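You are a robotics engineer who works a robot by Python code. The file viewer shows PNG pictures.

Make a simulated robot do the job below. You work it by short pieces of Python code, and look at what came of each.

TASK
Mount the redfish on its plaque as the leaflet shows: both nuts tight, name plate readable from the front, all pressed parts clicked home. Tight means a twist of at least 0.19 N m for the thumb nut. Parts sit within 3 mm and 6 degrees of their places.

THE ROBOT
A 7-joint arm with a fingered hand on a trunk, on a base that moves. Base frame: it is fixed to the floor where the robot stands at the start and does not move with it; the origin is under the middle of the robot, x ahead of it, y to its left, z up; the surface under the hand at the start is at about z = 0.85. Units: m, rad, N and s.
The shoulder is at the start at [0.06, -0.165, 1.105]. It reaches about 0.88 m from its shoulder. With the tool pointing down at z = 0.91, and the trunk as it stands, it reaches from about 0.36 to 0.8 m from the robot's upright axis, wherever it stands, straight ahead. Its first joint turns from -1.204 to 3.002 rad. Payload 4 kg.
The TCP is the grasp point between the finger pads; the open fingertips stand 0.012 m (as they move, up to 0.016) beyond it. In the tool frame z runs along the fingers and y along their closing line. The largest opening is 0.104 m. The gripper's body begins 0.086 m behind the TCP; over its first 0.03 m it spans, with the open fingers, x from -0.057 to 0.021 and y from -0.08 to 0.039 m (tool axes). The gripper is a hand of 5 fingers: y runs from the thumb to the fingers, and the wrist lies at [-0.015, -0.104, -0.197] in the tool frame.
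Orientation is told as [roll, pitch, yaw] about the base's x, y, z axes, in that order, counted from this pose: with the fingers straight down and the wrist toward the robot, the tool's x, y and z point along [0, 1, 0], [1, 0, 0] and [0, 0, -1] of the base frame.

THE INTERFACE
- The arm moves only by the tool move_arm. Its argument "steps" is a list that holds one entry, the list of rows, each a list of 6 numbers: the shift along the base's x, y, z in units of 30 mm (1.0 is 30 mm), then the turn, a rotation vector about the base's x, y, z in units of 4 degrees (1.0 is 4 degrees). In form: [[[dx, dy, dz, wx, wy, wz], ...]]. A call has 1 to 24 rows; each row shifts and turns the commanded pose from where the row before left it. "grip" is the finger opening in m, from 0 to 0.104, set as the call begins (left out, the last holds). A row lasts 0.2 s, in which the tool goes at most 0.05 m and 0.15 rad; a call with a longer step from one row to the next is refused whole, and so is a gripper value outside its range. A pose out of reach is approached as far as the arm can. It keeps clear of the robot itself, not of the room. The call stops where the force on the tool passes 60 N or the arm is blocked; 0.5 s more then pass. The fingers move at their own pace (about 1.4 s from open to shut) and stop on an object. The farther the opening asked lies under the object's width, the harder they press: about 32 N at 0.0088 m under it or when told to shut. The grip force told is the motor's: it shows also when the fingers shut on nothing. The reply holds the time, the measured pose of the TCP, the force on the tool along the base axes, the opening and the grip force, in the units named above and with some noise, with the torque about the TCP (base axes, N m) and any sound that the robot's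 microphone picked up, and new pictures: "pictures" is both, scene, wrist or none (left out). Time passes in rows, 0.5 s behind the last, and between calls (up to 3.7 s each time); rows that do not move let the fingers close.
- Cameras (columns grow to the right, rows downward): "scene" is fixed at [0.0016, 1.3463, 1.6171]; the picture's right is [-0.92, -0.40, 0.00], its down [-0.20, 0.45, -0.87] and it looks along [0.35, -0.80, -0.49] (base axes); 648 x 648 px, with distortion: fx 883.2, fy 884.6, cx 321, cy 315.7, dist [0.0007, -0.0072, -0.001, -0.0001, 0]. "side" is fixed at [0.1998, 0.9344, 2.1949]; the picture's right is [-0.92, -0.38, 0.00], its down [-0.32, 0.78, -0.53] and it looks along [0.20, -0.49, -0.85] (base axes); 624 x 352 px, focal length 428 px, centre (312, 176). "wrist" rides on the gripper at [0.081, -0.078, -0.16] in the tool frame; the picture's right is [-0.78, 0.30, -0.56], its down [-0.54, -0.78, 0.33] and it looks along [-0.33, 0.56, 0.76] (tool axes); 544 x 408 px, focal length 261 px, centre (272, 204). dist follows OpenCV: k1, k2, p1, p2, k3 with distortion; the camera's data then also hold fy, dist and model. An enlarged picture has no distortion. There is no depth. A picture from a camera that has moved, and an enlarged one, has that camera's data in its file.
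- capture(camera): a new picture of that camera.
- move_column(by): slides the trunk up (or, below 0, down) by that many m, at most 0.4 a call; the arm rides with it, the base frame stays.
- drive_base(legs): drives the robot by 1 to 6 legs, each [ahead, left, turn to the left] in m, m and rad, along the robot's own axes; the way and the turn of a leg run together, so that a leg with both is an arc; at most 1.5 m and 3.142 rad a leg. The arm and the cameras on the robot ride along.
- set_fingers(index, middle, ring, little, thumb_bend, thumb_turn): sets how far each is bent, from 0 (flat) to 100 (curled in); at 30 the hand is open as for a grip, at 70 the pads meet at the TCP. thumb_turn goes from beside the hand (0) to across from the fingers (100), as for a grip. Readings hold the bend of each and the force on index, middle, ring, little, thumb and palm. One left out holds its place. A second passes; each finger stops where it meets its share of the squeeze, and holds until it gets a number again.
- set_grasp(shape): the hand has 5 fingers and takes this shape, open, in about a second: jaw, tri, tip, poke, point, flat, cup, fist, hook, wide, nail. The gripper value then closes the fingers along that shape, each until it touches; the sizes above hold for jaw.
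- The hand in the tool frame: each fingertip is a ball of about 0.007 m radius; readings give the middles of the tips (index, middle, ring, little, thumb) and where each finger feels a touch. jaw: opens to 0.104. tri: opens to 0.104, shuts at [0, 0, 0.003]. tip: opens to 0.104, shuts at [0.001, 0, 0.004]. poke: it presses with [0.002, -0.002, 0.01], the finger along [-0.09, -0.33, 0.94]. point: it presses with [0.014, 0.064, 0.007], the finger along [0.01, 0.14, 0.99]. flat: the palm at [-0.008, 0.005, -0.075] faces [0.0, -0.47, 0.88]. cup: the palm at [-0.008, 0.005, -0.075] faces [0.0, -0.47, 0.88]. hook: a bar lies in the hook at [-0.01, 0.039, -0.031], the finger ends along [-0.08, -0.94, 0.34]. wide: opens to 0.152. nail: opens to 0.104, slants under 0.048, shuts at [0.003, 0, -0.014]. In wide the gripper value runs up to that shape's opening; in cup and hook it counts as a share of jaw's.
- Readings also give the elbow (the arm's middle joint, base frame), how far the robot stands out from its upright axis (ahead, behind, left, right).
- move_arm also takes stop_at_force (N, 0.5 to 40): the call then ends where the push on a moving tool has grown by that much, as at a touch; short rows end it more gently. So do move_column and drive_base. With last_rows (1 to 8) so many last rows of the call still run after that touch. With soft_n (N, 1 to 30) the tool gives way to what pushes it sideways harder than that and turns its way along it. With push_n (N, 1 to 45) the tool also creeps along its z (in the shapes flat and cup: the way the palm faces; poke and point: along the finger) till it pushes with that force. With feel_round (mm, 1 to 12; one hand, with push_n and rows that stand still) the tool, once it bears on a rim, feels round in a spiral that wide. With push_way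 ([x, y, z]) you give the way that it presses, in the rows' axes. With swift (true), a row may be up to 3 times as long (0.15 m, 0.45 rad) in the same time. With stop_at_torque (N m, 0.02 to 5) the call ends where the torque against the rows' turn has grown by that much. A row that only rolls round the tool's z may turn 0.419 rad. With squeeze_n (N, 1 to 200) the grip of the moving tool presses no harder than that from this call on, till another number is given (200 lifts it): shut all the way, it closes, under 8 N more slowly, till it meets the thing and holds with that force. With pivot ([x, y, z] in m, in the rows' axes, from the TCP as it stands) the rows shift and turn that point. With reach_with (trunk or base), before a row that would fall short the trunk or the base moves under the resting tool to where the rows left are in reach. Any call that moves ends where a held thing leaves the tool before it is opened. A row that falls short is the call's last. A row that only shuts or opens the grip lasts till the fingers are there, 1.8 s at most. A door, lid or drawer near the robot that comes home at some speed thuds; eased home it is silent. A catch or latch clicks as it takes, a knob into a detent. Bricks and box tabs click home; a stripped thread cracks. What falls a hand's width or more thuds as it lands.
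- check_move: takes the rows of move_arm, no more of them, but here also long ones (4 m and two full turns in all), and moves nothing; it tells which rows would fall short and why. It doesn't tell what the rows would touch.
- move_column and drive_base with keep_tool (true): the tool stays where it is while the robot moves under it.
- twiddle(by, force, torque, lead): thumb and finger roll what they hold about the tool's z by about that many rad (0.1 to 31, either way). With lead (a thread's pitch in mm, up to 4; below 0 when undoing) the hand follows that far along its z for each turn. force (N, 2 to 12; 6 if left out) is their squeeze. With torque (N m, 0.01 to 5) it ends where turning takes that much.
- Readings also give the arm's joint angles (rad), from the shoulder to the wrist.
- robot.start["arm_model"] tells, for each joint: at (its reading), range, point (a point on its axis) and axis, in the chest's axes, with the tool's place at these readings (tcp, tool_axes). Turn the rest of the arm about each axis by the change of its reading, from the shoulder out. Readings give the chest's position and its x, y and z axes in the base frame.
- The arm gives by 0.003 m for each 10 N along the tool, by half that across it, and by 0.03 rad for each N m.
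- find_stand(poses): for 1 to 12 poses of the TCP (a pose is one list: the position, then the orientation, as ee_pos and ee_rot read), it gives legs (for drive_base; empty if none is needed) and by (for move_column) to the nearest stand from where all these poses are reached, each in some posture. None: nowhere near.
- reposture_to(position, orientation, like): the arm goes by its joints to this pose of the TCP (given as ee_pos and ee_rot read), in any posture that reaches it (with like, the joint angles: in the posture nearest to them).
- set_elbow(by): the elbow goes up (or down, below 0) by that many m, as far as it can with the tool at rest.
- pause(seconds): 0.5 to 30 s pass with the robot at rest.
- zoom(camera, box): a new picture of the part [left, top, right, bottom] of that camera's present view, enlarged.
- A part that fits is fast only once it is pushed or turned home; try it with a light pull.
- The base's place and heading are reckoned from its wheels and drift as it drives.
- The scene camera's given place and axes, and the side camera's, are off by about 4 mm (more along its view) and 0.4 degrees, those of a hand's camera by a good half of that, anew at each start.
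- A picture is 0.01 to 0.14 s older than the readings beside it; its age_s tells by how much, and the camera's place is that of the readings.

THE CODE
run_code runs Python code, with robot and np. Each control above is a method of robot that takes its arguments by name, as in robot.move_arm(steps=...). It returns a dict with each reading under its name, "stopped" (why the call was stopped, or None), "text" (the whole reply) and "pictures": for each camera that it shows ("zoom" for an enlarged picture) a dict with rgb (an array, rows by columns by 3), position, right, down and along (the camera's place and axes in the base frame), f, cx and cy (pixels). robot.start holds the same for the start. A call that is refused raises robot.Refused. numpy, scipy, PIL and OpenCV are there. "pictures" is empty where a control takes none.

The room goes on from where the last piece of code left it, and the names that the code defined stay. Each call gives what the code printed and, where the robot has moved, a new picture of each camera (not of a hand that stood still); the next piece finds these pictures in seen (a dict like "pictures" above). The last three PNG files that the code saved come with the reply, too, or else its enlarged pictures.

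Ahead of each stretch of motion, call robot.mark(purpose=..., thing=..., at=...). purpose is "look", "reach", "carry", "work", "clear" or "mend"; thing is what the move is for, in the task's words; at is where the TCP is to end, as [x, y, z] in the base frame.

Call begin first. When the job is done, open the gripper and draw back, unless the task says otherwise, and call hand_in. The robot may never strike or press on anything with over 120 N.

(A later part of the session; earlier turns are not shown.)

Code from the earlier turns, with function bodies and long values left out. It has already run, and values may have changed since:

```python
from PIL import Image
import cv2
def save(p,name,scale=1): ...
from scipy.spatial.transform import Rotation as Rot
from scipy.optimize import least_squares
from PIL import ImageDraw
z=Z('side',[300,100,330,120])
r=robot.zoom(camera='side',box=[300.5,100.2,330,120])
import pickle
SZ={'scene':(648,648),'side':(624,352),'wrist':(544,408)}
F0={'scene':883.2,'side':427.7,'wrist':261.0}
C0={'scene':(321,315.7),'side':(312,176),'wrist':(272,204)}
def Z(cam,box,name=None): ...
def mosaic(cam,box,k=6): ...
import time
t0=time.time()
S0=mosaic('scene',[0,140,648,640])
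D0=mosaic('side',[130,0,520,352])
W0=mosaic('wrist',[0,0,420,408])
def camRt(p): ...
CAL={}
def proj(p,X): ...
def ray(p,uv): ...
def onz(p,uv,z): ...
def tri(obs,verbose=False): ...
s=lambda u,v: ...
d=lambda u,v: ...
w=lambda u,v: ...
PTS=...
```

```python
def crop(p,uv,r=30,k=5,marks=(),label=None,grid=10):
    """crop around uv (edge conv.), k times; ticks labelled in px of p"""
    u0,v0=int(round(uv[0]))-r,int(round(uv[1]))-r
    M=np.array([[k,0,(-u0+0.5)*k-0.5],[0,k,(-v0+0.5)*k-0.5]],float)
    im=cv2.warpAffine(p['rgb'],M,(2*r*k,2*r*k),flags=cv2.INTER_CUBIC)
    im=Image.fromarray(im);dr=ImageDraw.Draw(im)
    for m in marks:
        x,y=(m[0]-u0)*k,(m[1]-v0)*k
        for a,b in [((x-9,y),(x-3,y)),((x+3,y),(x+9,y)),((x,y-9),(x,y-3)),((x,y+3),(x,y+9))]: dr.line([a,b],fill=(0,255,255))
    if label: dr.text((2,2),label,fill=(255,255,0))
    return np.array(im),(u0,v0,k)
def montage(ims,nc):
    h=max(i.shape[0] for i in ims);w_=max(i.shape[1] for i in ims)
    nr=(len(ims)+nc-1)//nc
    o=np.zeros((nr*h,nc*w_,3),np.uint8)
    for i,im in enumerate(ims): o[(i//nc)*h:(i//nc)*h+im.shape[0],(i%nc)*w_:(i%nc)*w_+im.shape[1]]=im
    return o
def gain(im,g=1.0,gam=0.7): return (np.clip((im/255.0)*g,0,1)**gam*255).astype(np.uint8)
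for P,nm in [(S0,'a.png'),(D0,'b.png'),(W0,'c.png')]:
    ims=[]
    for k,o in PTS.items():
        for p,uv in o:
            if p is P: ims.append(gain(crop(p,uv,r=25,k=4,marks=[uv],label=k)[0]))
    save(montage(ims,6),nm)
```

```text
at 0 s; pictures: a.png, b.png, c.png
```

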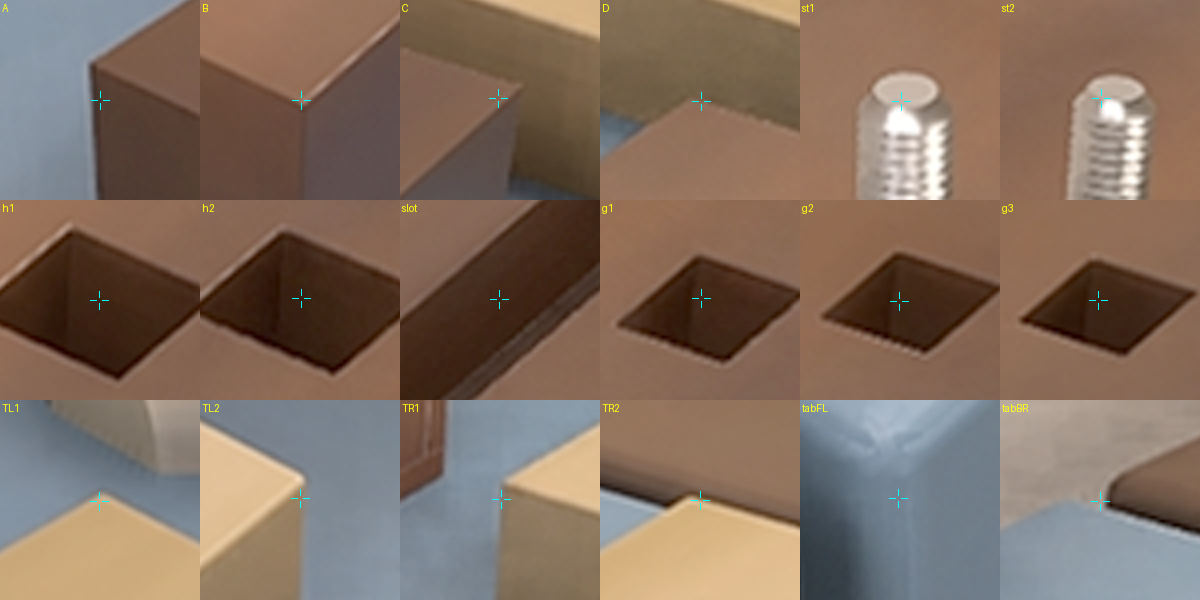

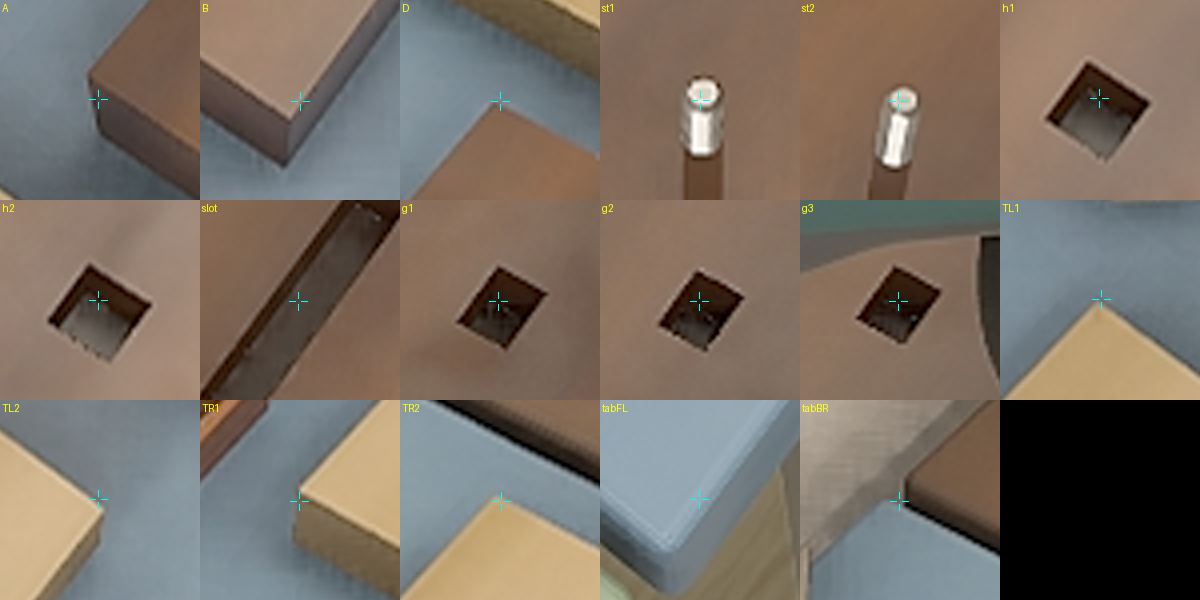

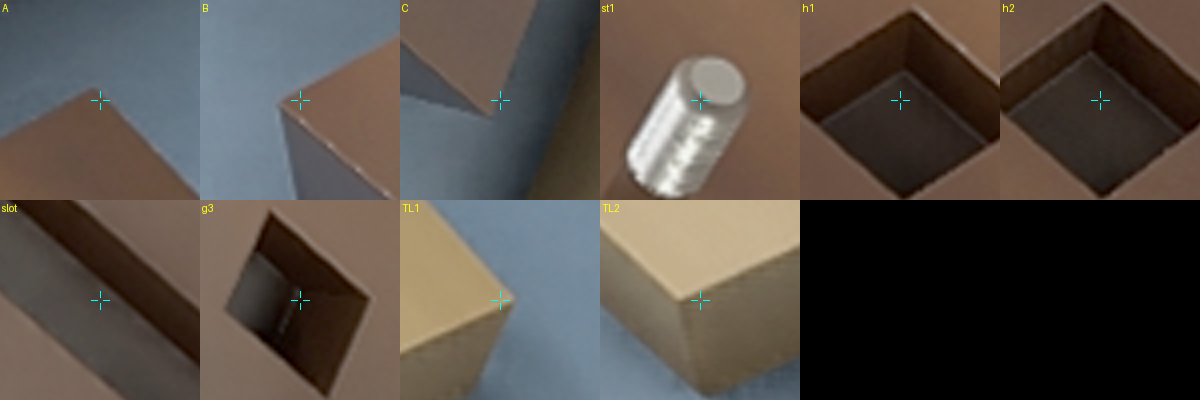

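```python
ref={id(S0):dict(A=(90,64),B=(303,102),C=(522,84),D=(691,98),st1=(905,90),st2=(1115,89),h1=(95.5,304),h2=(309,302.5),g1=(711.5,309),g2=(912,302.5),g3=(1109,307),TL1=(101,492),TL2=(305,479),TR1=(504,482),TR2=(692,496)),
id(D0):dict(A=(88,76),B=(290,118),D=(499,101),st1=(703,93),st2=(903,99),h1=(1098,110.5),h2=(100,312),g1=(502,307),g2=(701,311),g3=(899,304),TL1=(1100,302),TL2=(104,512),TR1=(299,489),TR2=(498,495)),
id(W0):dict(A=(95,86),B=(279,104),C=(493,117),st1=(718,81),h1=(907.5,104),h2=(1103.5,100),g3=(299,304),TL1=(515,300),TL2=(679,301))}
OBS=[]
for k,o in PTS.items():
    for p,uv in o:
        m=ref[id(p)].get(k)
        if m is None: continue
        q=np.round(uv)-25+np.array([m[0]%200,m[1]%200])/4.0
        OBS.append((k,p,q))
LM={k:tri([(p,q) for kk,p,q in OBS if kk==k])[0] for k in set(o[0] for o in OBS)}
def BA0():
    names=sorted(LM); cams=['scene','side','wrist']
    x0=np.concatenate([np.zeros(18)]+[LM[n] for n in names])
    def f(x):
        for i,c in enumerate(cams): CAL[c]=x[6*i:6*i+6]
        P={n:x[18+3*i:21+3*i] for i,n in enumerate(names)}
        r=[]
        for k,p,q in OBS: r+=list((proj(p,P[k])-q)/0.6)
        for c,sp,sr in [('scene',[.004,.004,.008],.007),('side',[.004,.004,.008],.007),('wrist',[.0024,.0024,.004],.004)]:
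            r+=list(CAL[c][:3]/sp)+list(CAL[c][3:]/sr)
        for grp in [['A','B','C','D','h1','h2','g1','g2','g3'],['TL1','TL2','TR1','TR2'],['st1','st2']]:
            zs=np.array([P[g][2] for g in grp]); r+=list((zs-zs.mean())/0.0002)
        r+=list((P['A']+P['C']-P['B']-P['D'])[:2]/0.0003); r.append(np.dot(P['A']-P['B'],P['C']-P['B'])/0.6/0.0003)
        return np.array(r)
    s_=least_squares(f,x0,x_scale=0.001); r=f(s_.x)
    for i,n in enumerate(names): LM[n]=s_.x[18+3*i:21+3*i]
    print('rms px',np.sqrt(np.mean((r[:2*len(OBS)]*0.6)**2)),'cost',s_.cost)
    for (k,p,q),e in zip(OBS,r[:2*len(OBS)].reshape(-1,2)*0.6):
        if np.abs(e).max()>1: print(k,p['cam'],e)
BA0()
for c in CAL: print(c,CAL[c][:3]*1000,np.degrees(CAL[c][3:]))
for k in sorted(LM): print(k,LM[k])
print(np.linalg.norm(LM['A']-LM['B']),np.linalg.norm(LM['C']-LM['B']),np.linalg.norm(LM['st1']-LM['st2']))
v=LM['B']-LM['C'];print(np.degrees(np.arctan2(-v[0],v[1])))
```

```text
rms px 0.17580822127121748 cost 4.8541446240625525
scene [-2.1295 -0.5596 -3.6685] [-0.2789  0.1027  0.3681]
side [ 3.164  -0.1056  1.9725] [-0.0627  0.0313 -0.0982]
wrist [-0.0566 -0.2632  0.9589] [ 0.054   0.0118 -0.0276]
A [0.5801 0.3981 0.8693]
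B [0.3089 0.4631 0.8694]
C [ 0.1764 -0.09    0.8693]
D [ 0.4476 -0.1549  0.8693]
TL1 [0.647  0.3995 0.8633]
TL2 [0.3209 0.4906 0.8632]
TR1 [ 0.4874 -0.1947  0.8632]
TR2 [ 0.4372 -0.3837  0.8633]
g1 [0.2406 0.0589 0.8693]
g2 [0.2278 0.0057 0.8693]
g3 [ 0.215  -0.0479  0.8693]
h1 [0.3371 0.4102 0.8693]
h2 [0.3127 0.3597 0.8693]
st1 [0.4392 0.3221 0.9214]
st2 [0.3646 0.0105 0.9214]
0.2788560228017822 0.5686799729657571 0.32038827548349497
-13.475572590691465
at 0 s; pictures: none, as the robot has not moved
```

```python
def setframe():
    global O,RP,TH
    O=(LM['A']+LM['B']+LM['C']+LM['D'])/4
    u=(LM['C']-LM['B']+LM['D']-LM['A']); u[2]=0; u/=np.linalg.norm(u)
    RP=np.array([u,[-u[1],u[0],0],[0,0,1]]).T
    TH=np.arctan2(RP[1,1],RP[0,1])
setframe(); print(O,RP,np.degrees(TH))
def P2W(p): return O+np.asarray(p,float)@RP.T/1000
def W2P(X): return (np.asarray(X,float)-O)@RP*1000
def ortho(p,u0,u1,v0,v1,h,k=4,grid=10,marks=(),g=1.0,gam=0.8,lines=()):
    us=u0+(np.arange(int((u1-u0)*k))+.5)/k; vs=v1-(np.arange(int((v1-v0)*k))+.5)/k
    UU,VV=np.meshgrid(us,vs); q=proj(p,P2W(np.stack([UU,VV,np.full_like(UU,h)],-1)))-0.5
    im=cv2.remap(p['rgb'],q[...,0].astype(np.float32),q[...,1].astype(np.float32),cv2.INTER_CUBIC)
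    im=Image.fromarray(gain(im,g,gam));dr=ImageDraw.Draw(im)
    if grid:
        for u in np.arange(np.ceil(u0/grid)*grid,u1,grid):
            dr.text(((u-u0)*k+2,1),'%g'%u,fill=(255,255,0))
            for v in np.arange(np.ceil(v0/grid)*grid,v1,grid):
                x,y=(u-u0)*k-.5,(v1-v)*k-.5; dr.line([x-2,y,x+2,y],fill=(0,255,255));dr.line([x,y-2,x,y+2],fill=(0,255,255))
        for v in np.arange(np.ceil(v0/grid)*grid,v1,grid): dr.text((1,(v1-v)*k-11),'%g'%v,fill=(255,255,0))
    for m in marks:
        x,y=(m[0]-u0)*k-.5,(v1-m[1])*k-.5; dr.line([x-6,y-6,x+6,y+6],fill=(255,0,255));dr.line([x-6,y+6,x+6,y-6],fill=(255,0,255))
    for L in lines:
        dr.line([((m[0]-u0)*k-.5,(v1-m[1])*k-.5) for m in L],fill=(255,0,255))
    return np.array(im)
for k in sorted(LM): print(k,W2P(LM[k]))
save(ortho(D0,-600,600,-180,470,0,k=1.3,grid=50),'a.png')
save(ortho(S0,-600,600,-180,470,0,k=1.3,grid=50),'b.png')
```

```text
[0.3782 0.1541 0.8693] [[-0.233   0.9725  0.    ]
 [-0.9725 -0.233   0.    ]
 [ 0.      0.      1.    ]] -13.473196490997552
A [-284.3348  139.428    -0.048 ]
B [-284.3229 -139.428     0.0386]
C [ 284.3571 -139.4516    0.0214]
D [284.3006 139.4516  -0.012 ]
TL1 [-301.3476  204.2246   -6.0603]
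TL2 [-313.9389 -134.2017   -6.0874]
TR1 [313.7879 187.4019  -6.1071]
TR2 [509.2311 182.6598  -6.0513]
g1 [ 124.5909 -111.6727   -0.0496]
g2 [ 179.3393 -111.7001   -0.0253]
g3 [ 234.4136 -111.7258   -0.0592]
h1 [-239.5395  -99.6628   -0.0183]
h2 [-184.705  -111.6276   -0.0636]
st1 [-177.6129   20.1574   52.0952]
st2 [142.7754  20.2165  52.0835]
at 0 s; pictures: a.png, b.png
```

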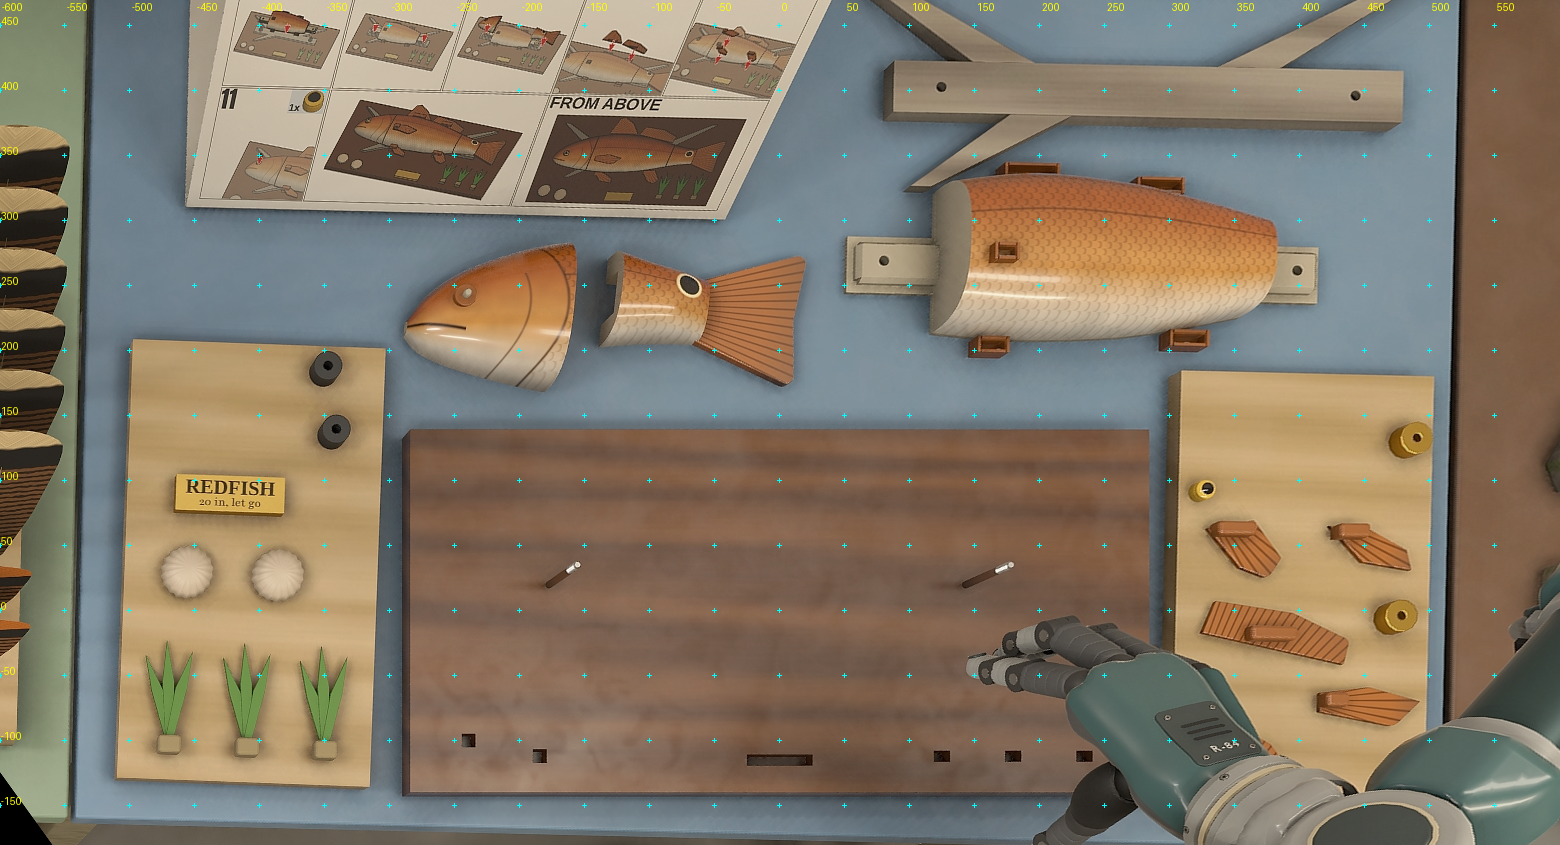

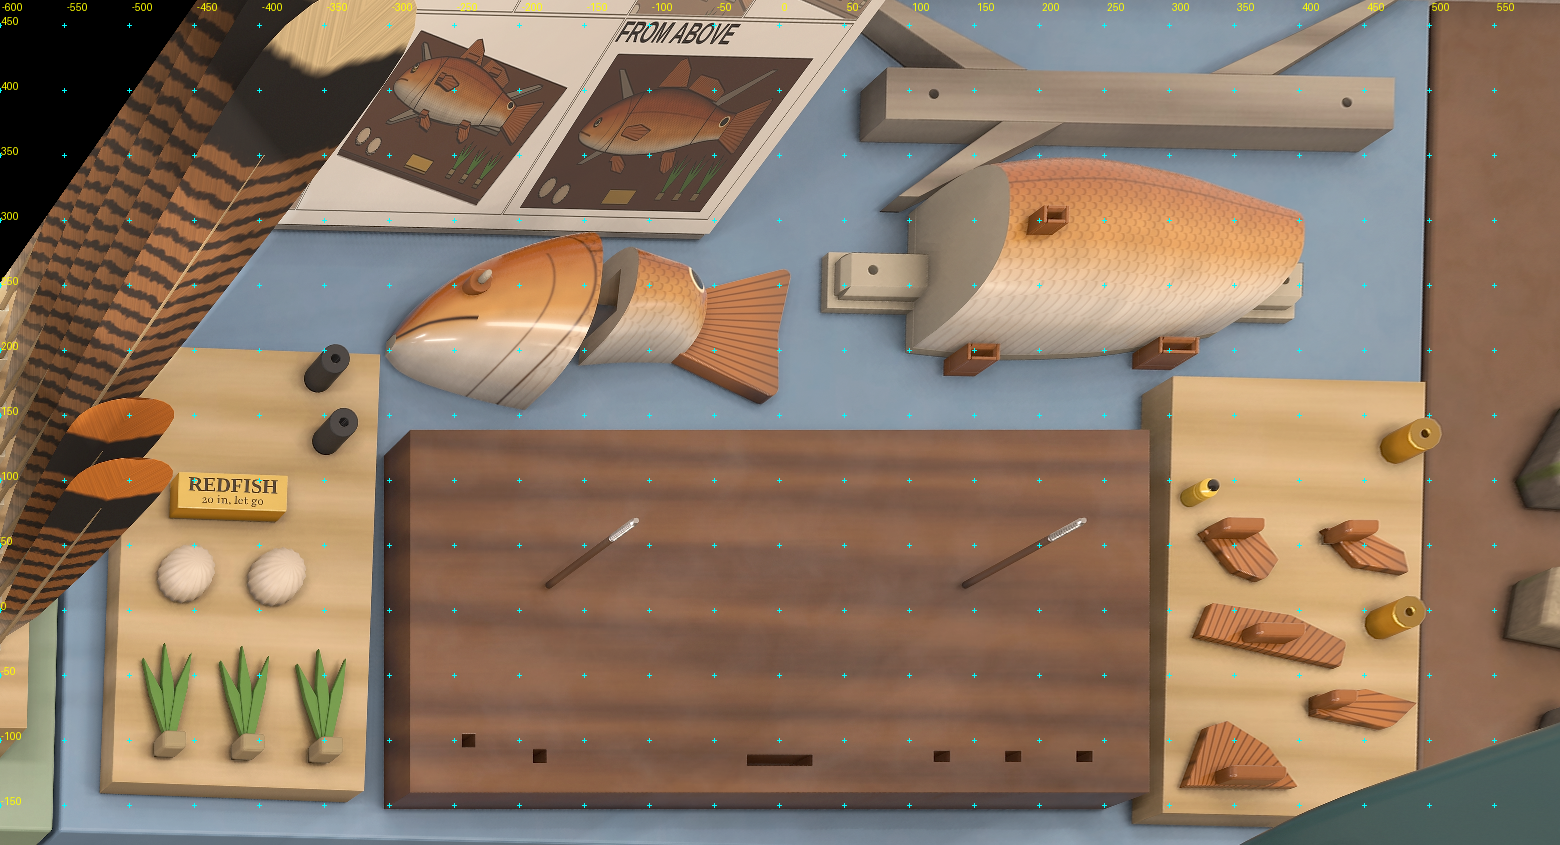

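```python
def tp(*obs,h=0):
    """obs: (picture,(u,v)) in ortho coordinates of plane h"""
    X,e=tri([(p,proj(p,P2W([uv[0],uv[1],h]))) for p,uv in obs]); return np.round(W2P(X),2),e
def pair(u0,u1,v0,v1,h,k,name,grid=10,ps=None,nc=1,**kw):
    ps=ps or [D0,S0]
    save(montage([ortho(p,u0,u1,v0,v1,h,k=k,grid=grid,**kw) for p in ps],nc),name)
pair(50,230,310,420,-4,6,'a.png')
pair(340,500,350,430,-4,7,'b.png')
pair(20,230,170,350,-4,5,'c.png',nc=2)
```

```text
at 0 s; pictures: a.png, b.png
```

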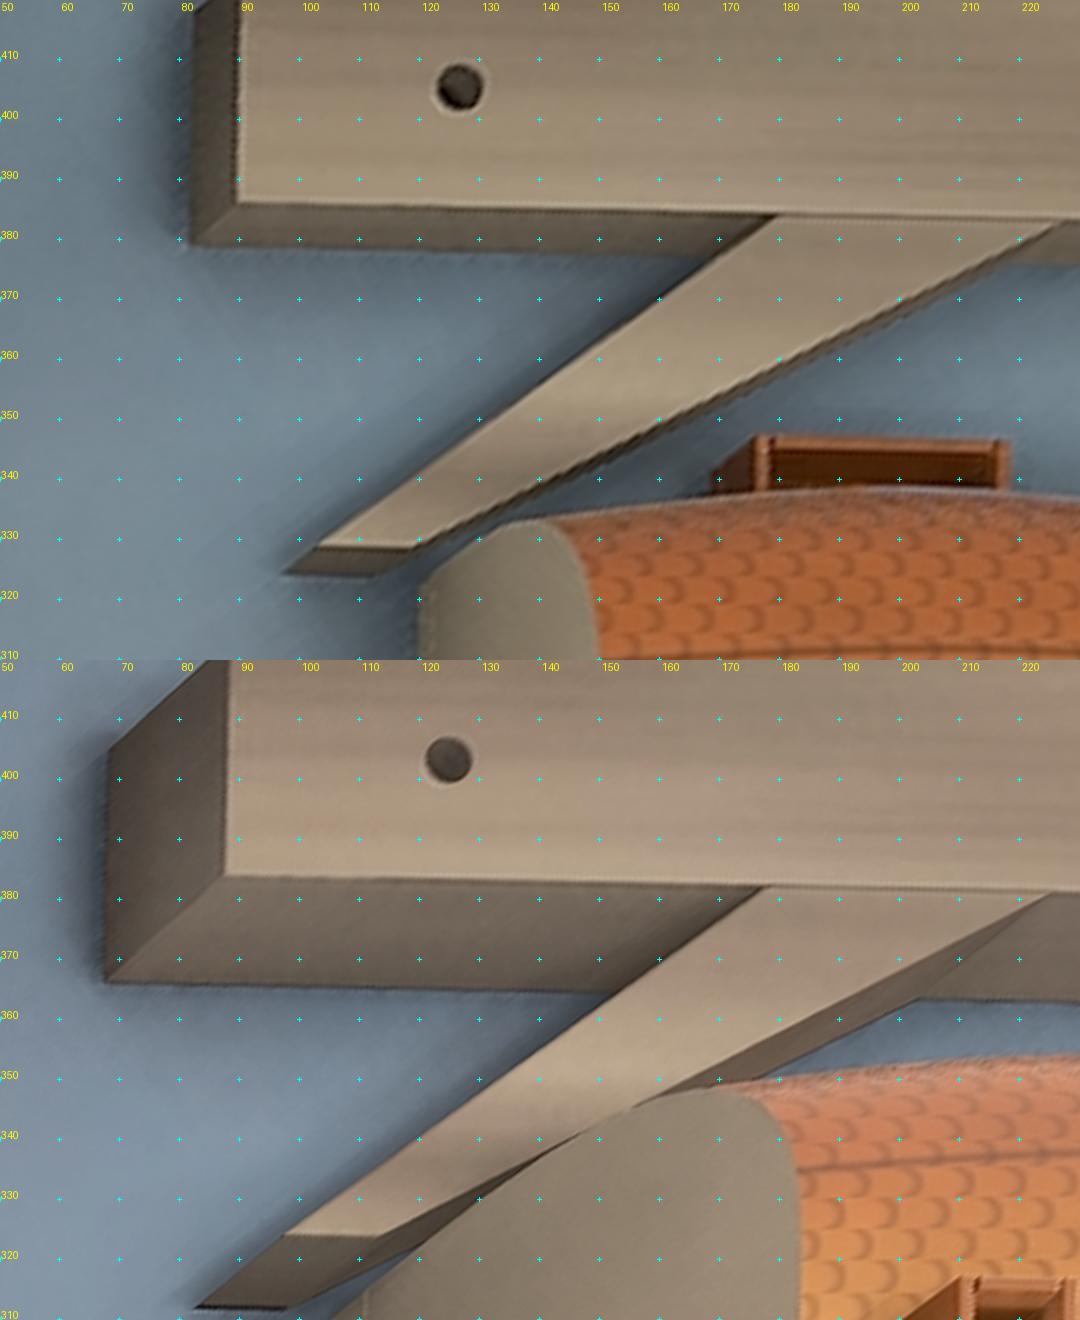

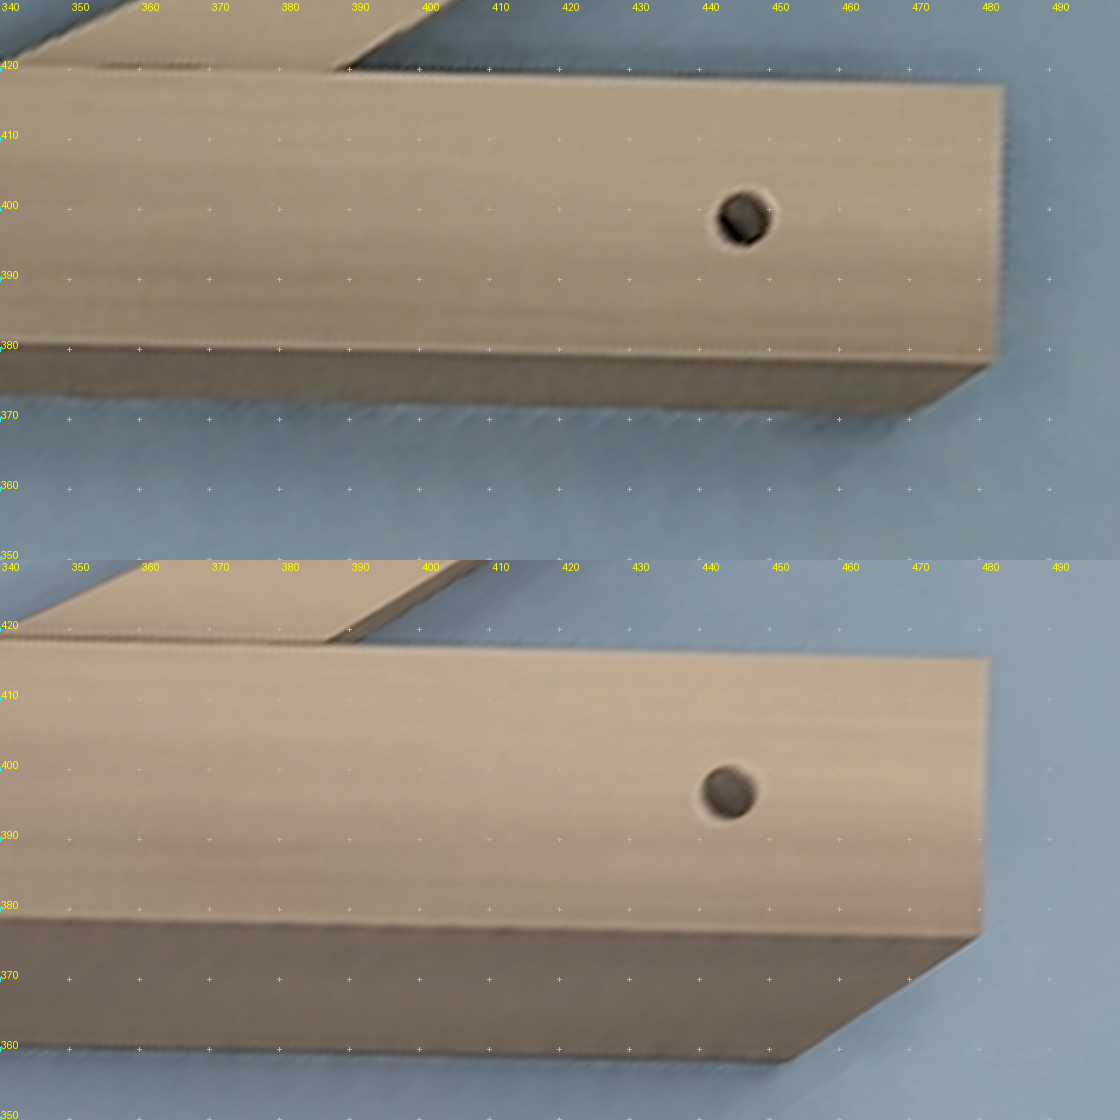

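```python
LAY={}
def pair(u0,u1,v0,v1,h,k,name,grid=10,ps=None,nc=1,**kw):
    ps=ps or [D0,S0]
    ims=[ortho(p,u0,u1,v0,v1,h,k=k,grid=grid,**kw) for p in ps]
    LAY[name[0]]=dict(u0=u0,v1=v1,h=h,k=k,ps=ps,nc=nc,w=ims[0].shape[1],hh=ims[0].shape[0])
    save(montage(ims,nc),name)
def rd(n,x,y):
    L=LAY[n]; i=int(y//L['hh'])*L['nc']+int(x//L['w']); p=L['ps'][i]
    u=L['u0']+(x%L['w'])/L['k']; v=L['v1']-(y%L['hh'])/L['k']
    return p,proj(p,P2W([u,v,L['h']]))
def T(n,*xy,label=''):
    X,e=tri([rd(n,*q) for q in xy]); P=W2P(X); print(label,np.round(P,1),e); return P
def Tz(n,xy,z,label=''):
    p,q=rd(n,*xy); P=W2P(onz(p,q,O[2]+z/1000)); print(label,np.round(P,1)); return P
print(tp((D0,(126.7,405.3)),(S0,(124.9,403.2)),h=-4),tp((D0,(446.4,398.7)),(S0,(444.2,396.7)),h=-4))
print(tp((D0,(81.7,379)),(S0,(67.7,366.3)),h=-4),tp((D0,(89.6,386)),(S0,(87.6,384)),h=-4),tp((D0,(482.3,378)),(S0,(480.4,376.2)),h=-4),tp((D0,(483.5,417.7)),(S0,(481.5,416)),h=-4))
pair(30,230,170,290,-8,6,'a.png')
pair(270,450,180,310,-8,6,'b.png')
pair(110,330,250,360,-4,6,'c.png')
```

```text
(array([128.2 , 406.37,  -6.16]), [0.22, 0.22]) (array([448.37, 399.77,  -6.13]), [0.18, 0.18])
(array([ 91.24, 387.46, -19.64]), [0.26, 0.26]) (array([ 91.05, 387.19,  -6.28]), [0.11, 0.11]) (array([484.1 , 378.87,  -5.86]), [0.2, 0.2]) (array([485.24, 418.69,  -5.85]), [0.12, 0.12])
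at 0 s; pictures: a.png, b.png, c.png
```

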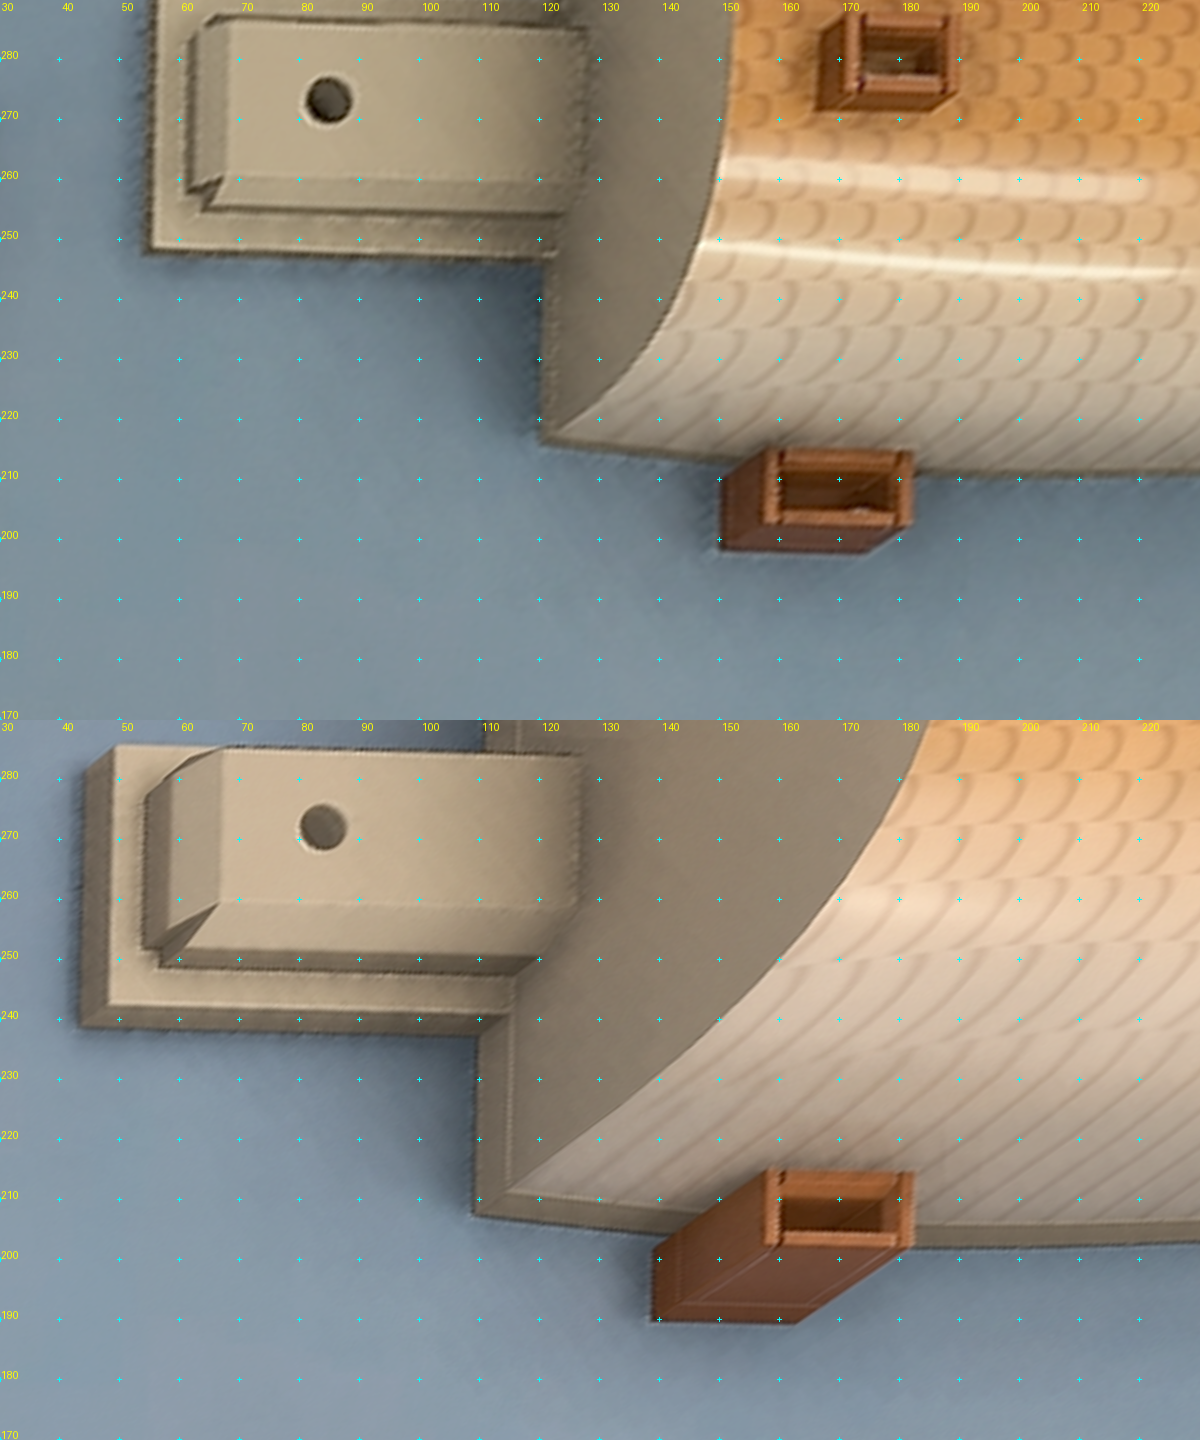

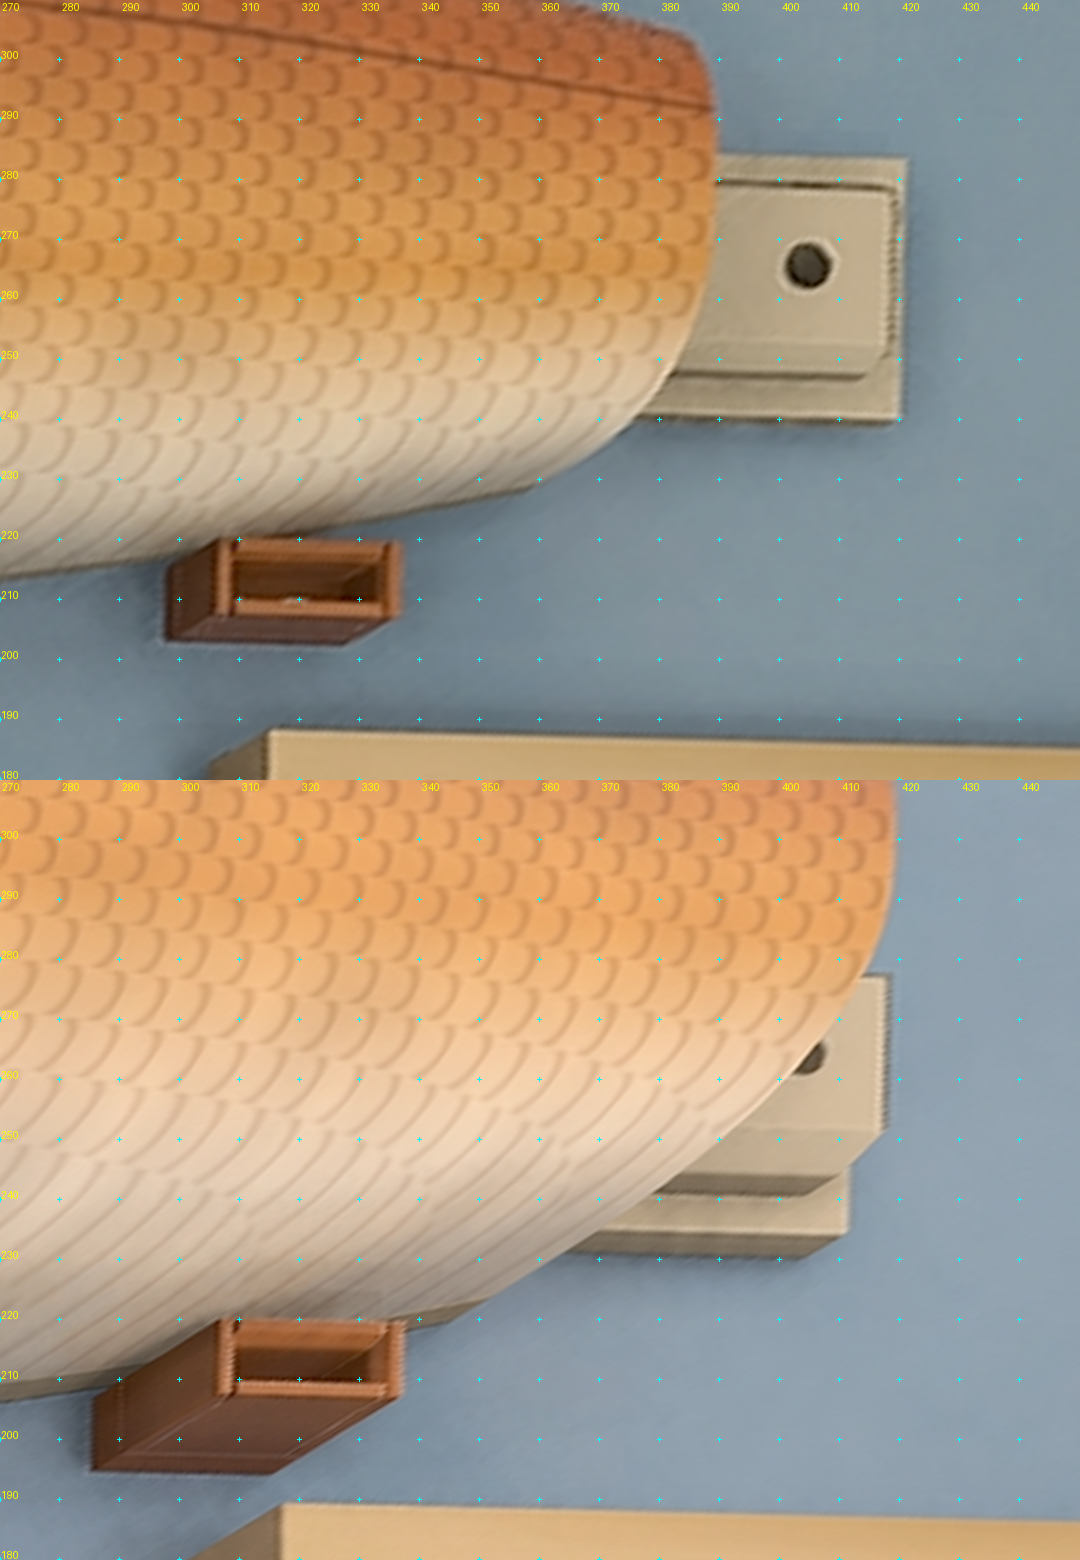

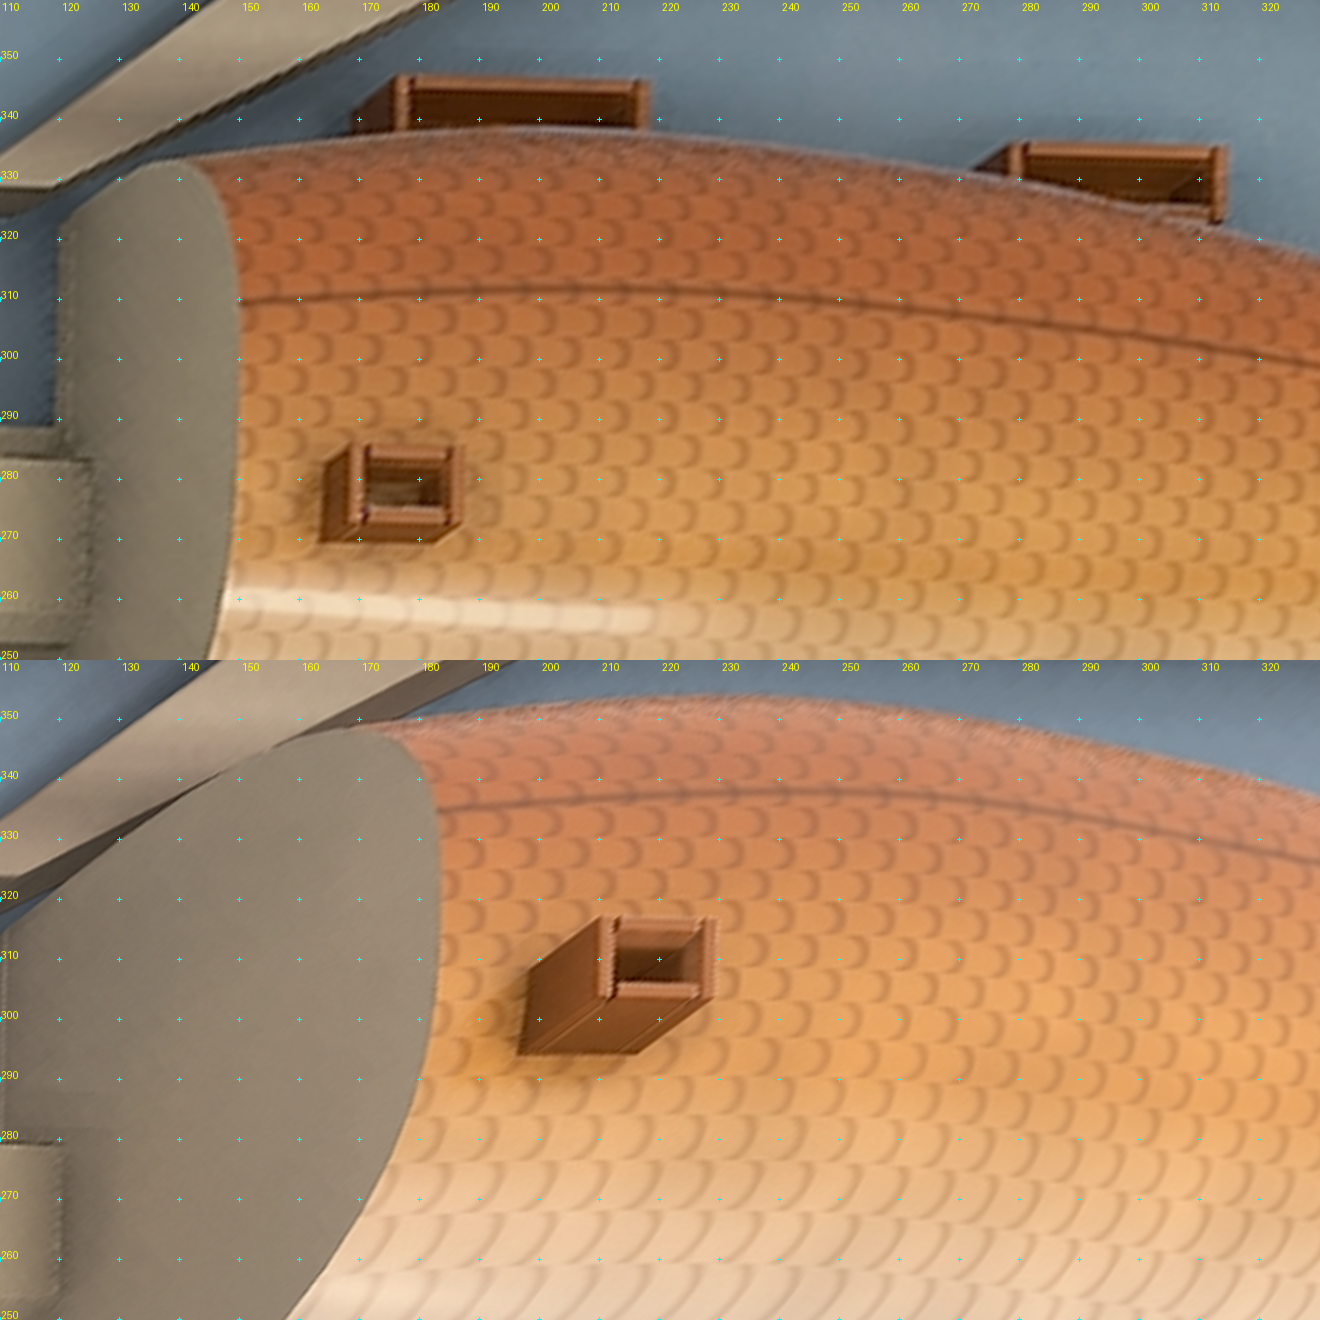

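```python
G={}
G['bh1']=T('a',(328,100),(324,827),label='body hole1')
T('a',(143,254),(79,1027),label='tongue bottom corner');T('a',(152,246),(108,1004),label='tongue plate top corner')
T('a',(222,178),(218,904),label='boss top corner');T('a',(203,210),(158,968),label='boss bottom corner front')
T('a',(540,443),(474,1215),label='body bottom corner')
G['sPelv']=T('a',((763+913)/2,(450+525)/2),((765+915)/2,(1170+1247)/2),label='pelvic socket')
T('a',(763,523),(765,1244));T('a',(913,451),(915,1172))
G['bh2']=T('b',(808,265),(803,1055),label='body hole2')
G['sAnal']=T('b',((216+403)/2,(540+616)/2),((219+404)/2,(1320+1398)/2),label='anal socket')
T('b',(216,613),(219,1394));T('b',(403,543),(405,1322))
T('b',(901,418),(848,1233),label='tail tongue plate corner');
G['sPect']=T('c',((347+464)/2,(444+523)/2),((598+717)/2,(917+997)/2),label='pect socket')
T('c',(347,521),(598,994));T('c',(464,446),(717,919))
T('c',(241,301),(439,810),label='lateral line start')
G['sD1']=Tz('c',((394+651)/2,77),-8,'D1 far edge mid');Tz('c',(394,75),-8);Tz('c',(651,80),-8)
G['sD2']=Tz('c',((1008+1228)/2,144),-8,'D2 far edge mid');Tz('c',(1008,142),-8);Tz('c',(1228,146),-8);Tz('c',(1226,224),-8)
pair(-310,-110,150,300,-20,5.5,'a.png')
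pair(-170,50,150,300,-20,5,'b.png')
```

```text
body hole1 [ 85.5 273.6  -9.1] [0.25, 0.25]
tongue bottom corner [ 60.9 253.  -20.1] [0.16, 0.16]
tongue plate top corner [ 60.3 252.7 -16.4] [0.21, 0.21]
boss top corner [ 67.7 260.6  -9. ] [0.18, 0.18]
boss bottom corner front [ 68.9 258.8 -16.5] [0.16, 0.16]
body bottom corner [127.7 221.2 -20. ] [0.21, 0.21]
pelvic socket [169.7 208.6  -7.9] [0.16, 0.16]
 [157.2 202.6  -7.9] [0.16, 0.16]
 [182.2 214.6  -7.9] [0.16, 0.16]
body hole2 [406.  266.1  -9.3] [0.47, 0.47]
anal socket [321.6 213.5  -7.9] [0.16, 0.16]
 [306.  207.6  -7.8] [0.21, 0.21]
 [337.  219.4  -7.7] [0.02, 0.02]
tail tongue plate corner [427.1 243.9 -16.1] [0.07, 0.07]
pect socket [150.9 260.1  35.9] [0.21, 0.21]
 [141.3 254.   36.1] [0.14, 0.14]
 [160.4 266.2  35.9] [0.21, 0.21]
lateral line start [129.4 293.5  28.1] [0.25, 0.25]
D1 far edge mid [199.8 349.3  -8. ]
 [178.3 349.6  -8. ]
 [221.3 348.8  -8. ]
D2 far edge mid [299.4 338.1  -8. ]
 [281.  338.4  -8. ]
 [317.8 337.8  -8. ]
 [317.4 324.7  -8. ]
at 0 s; pictures: a.png, b.png
```

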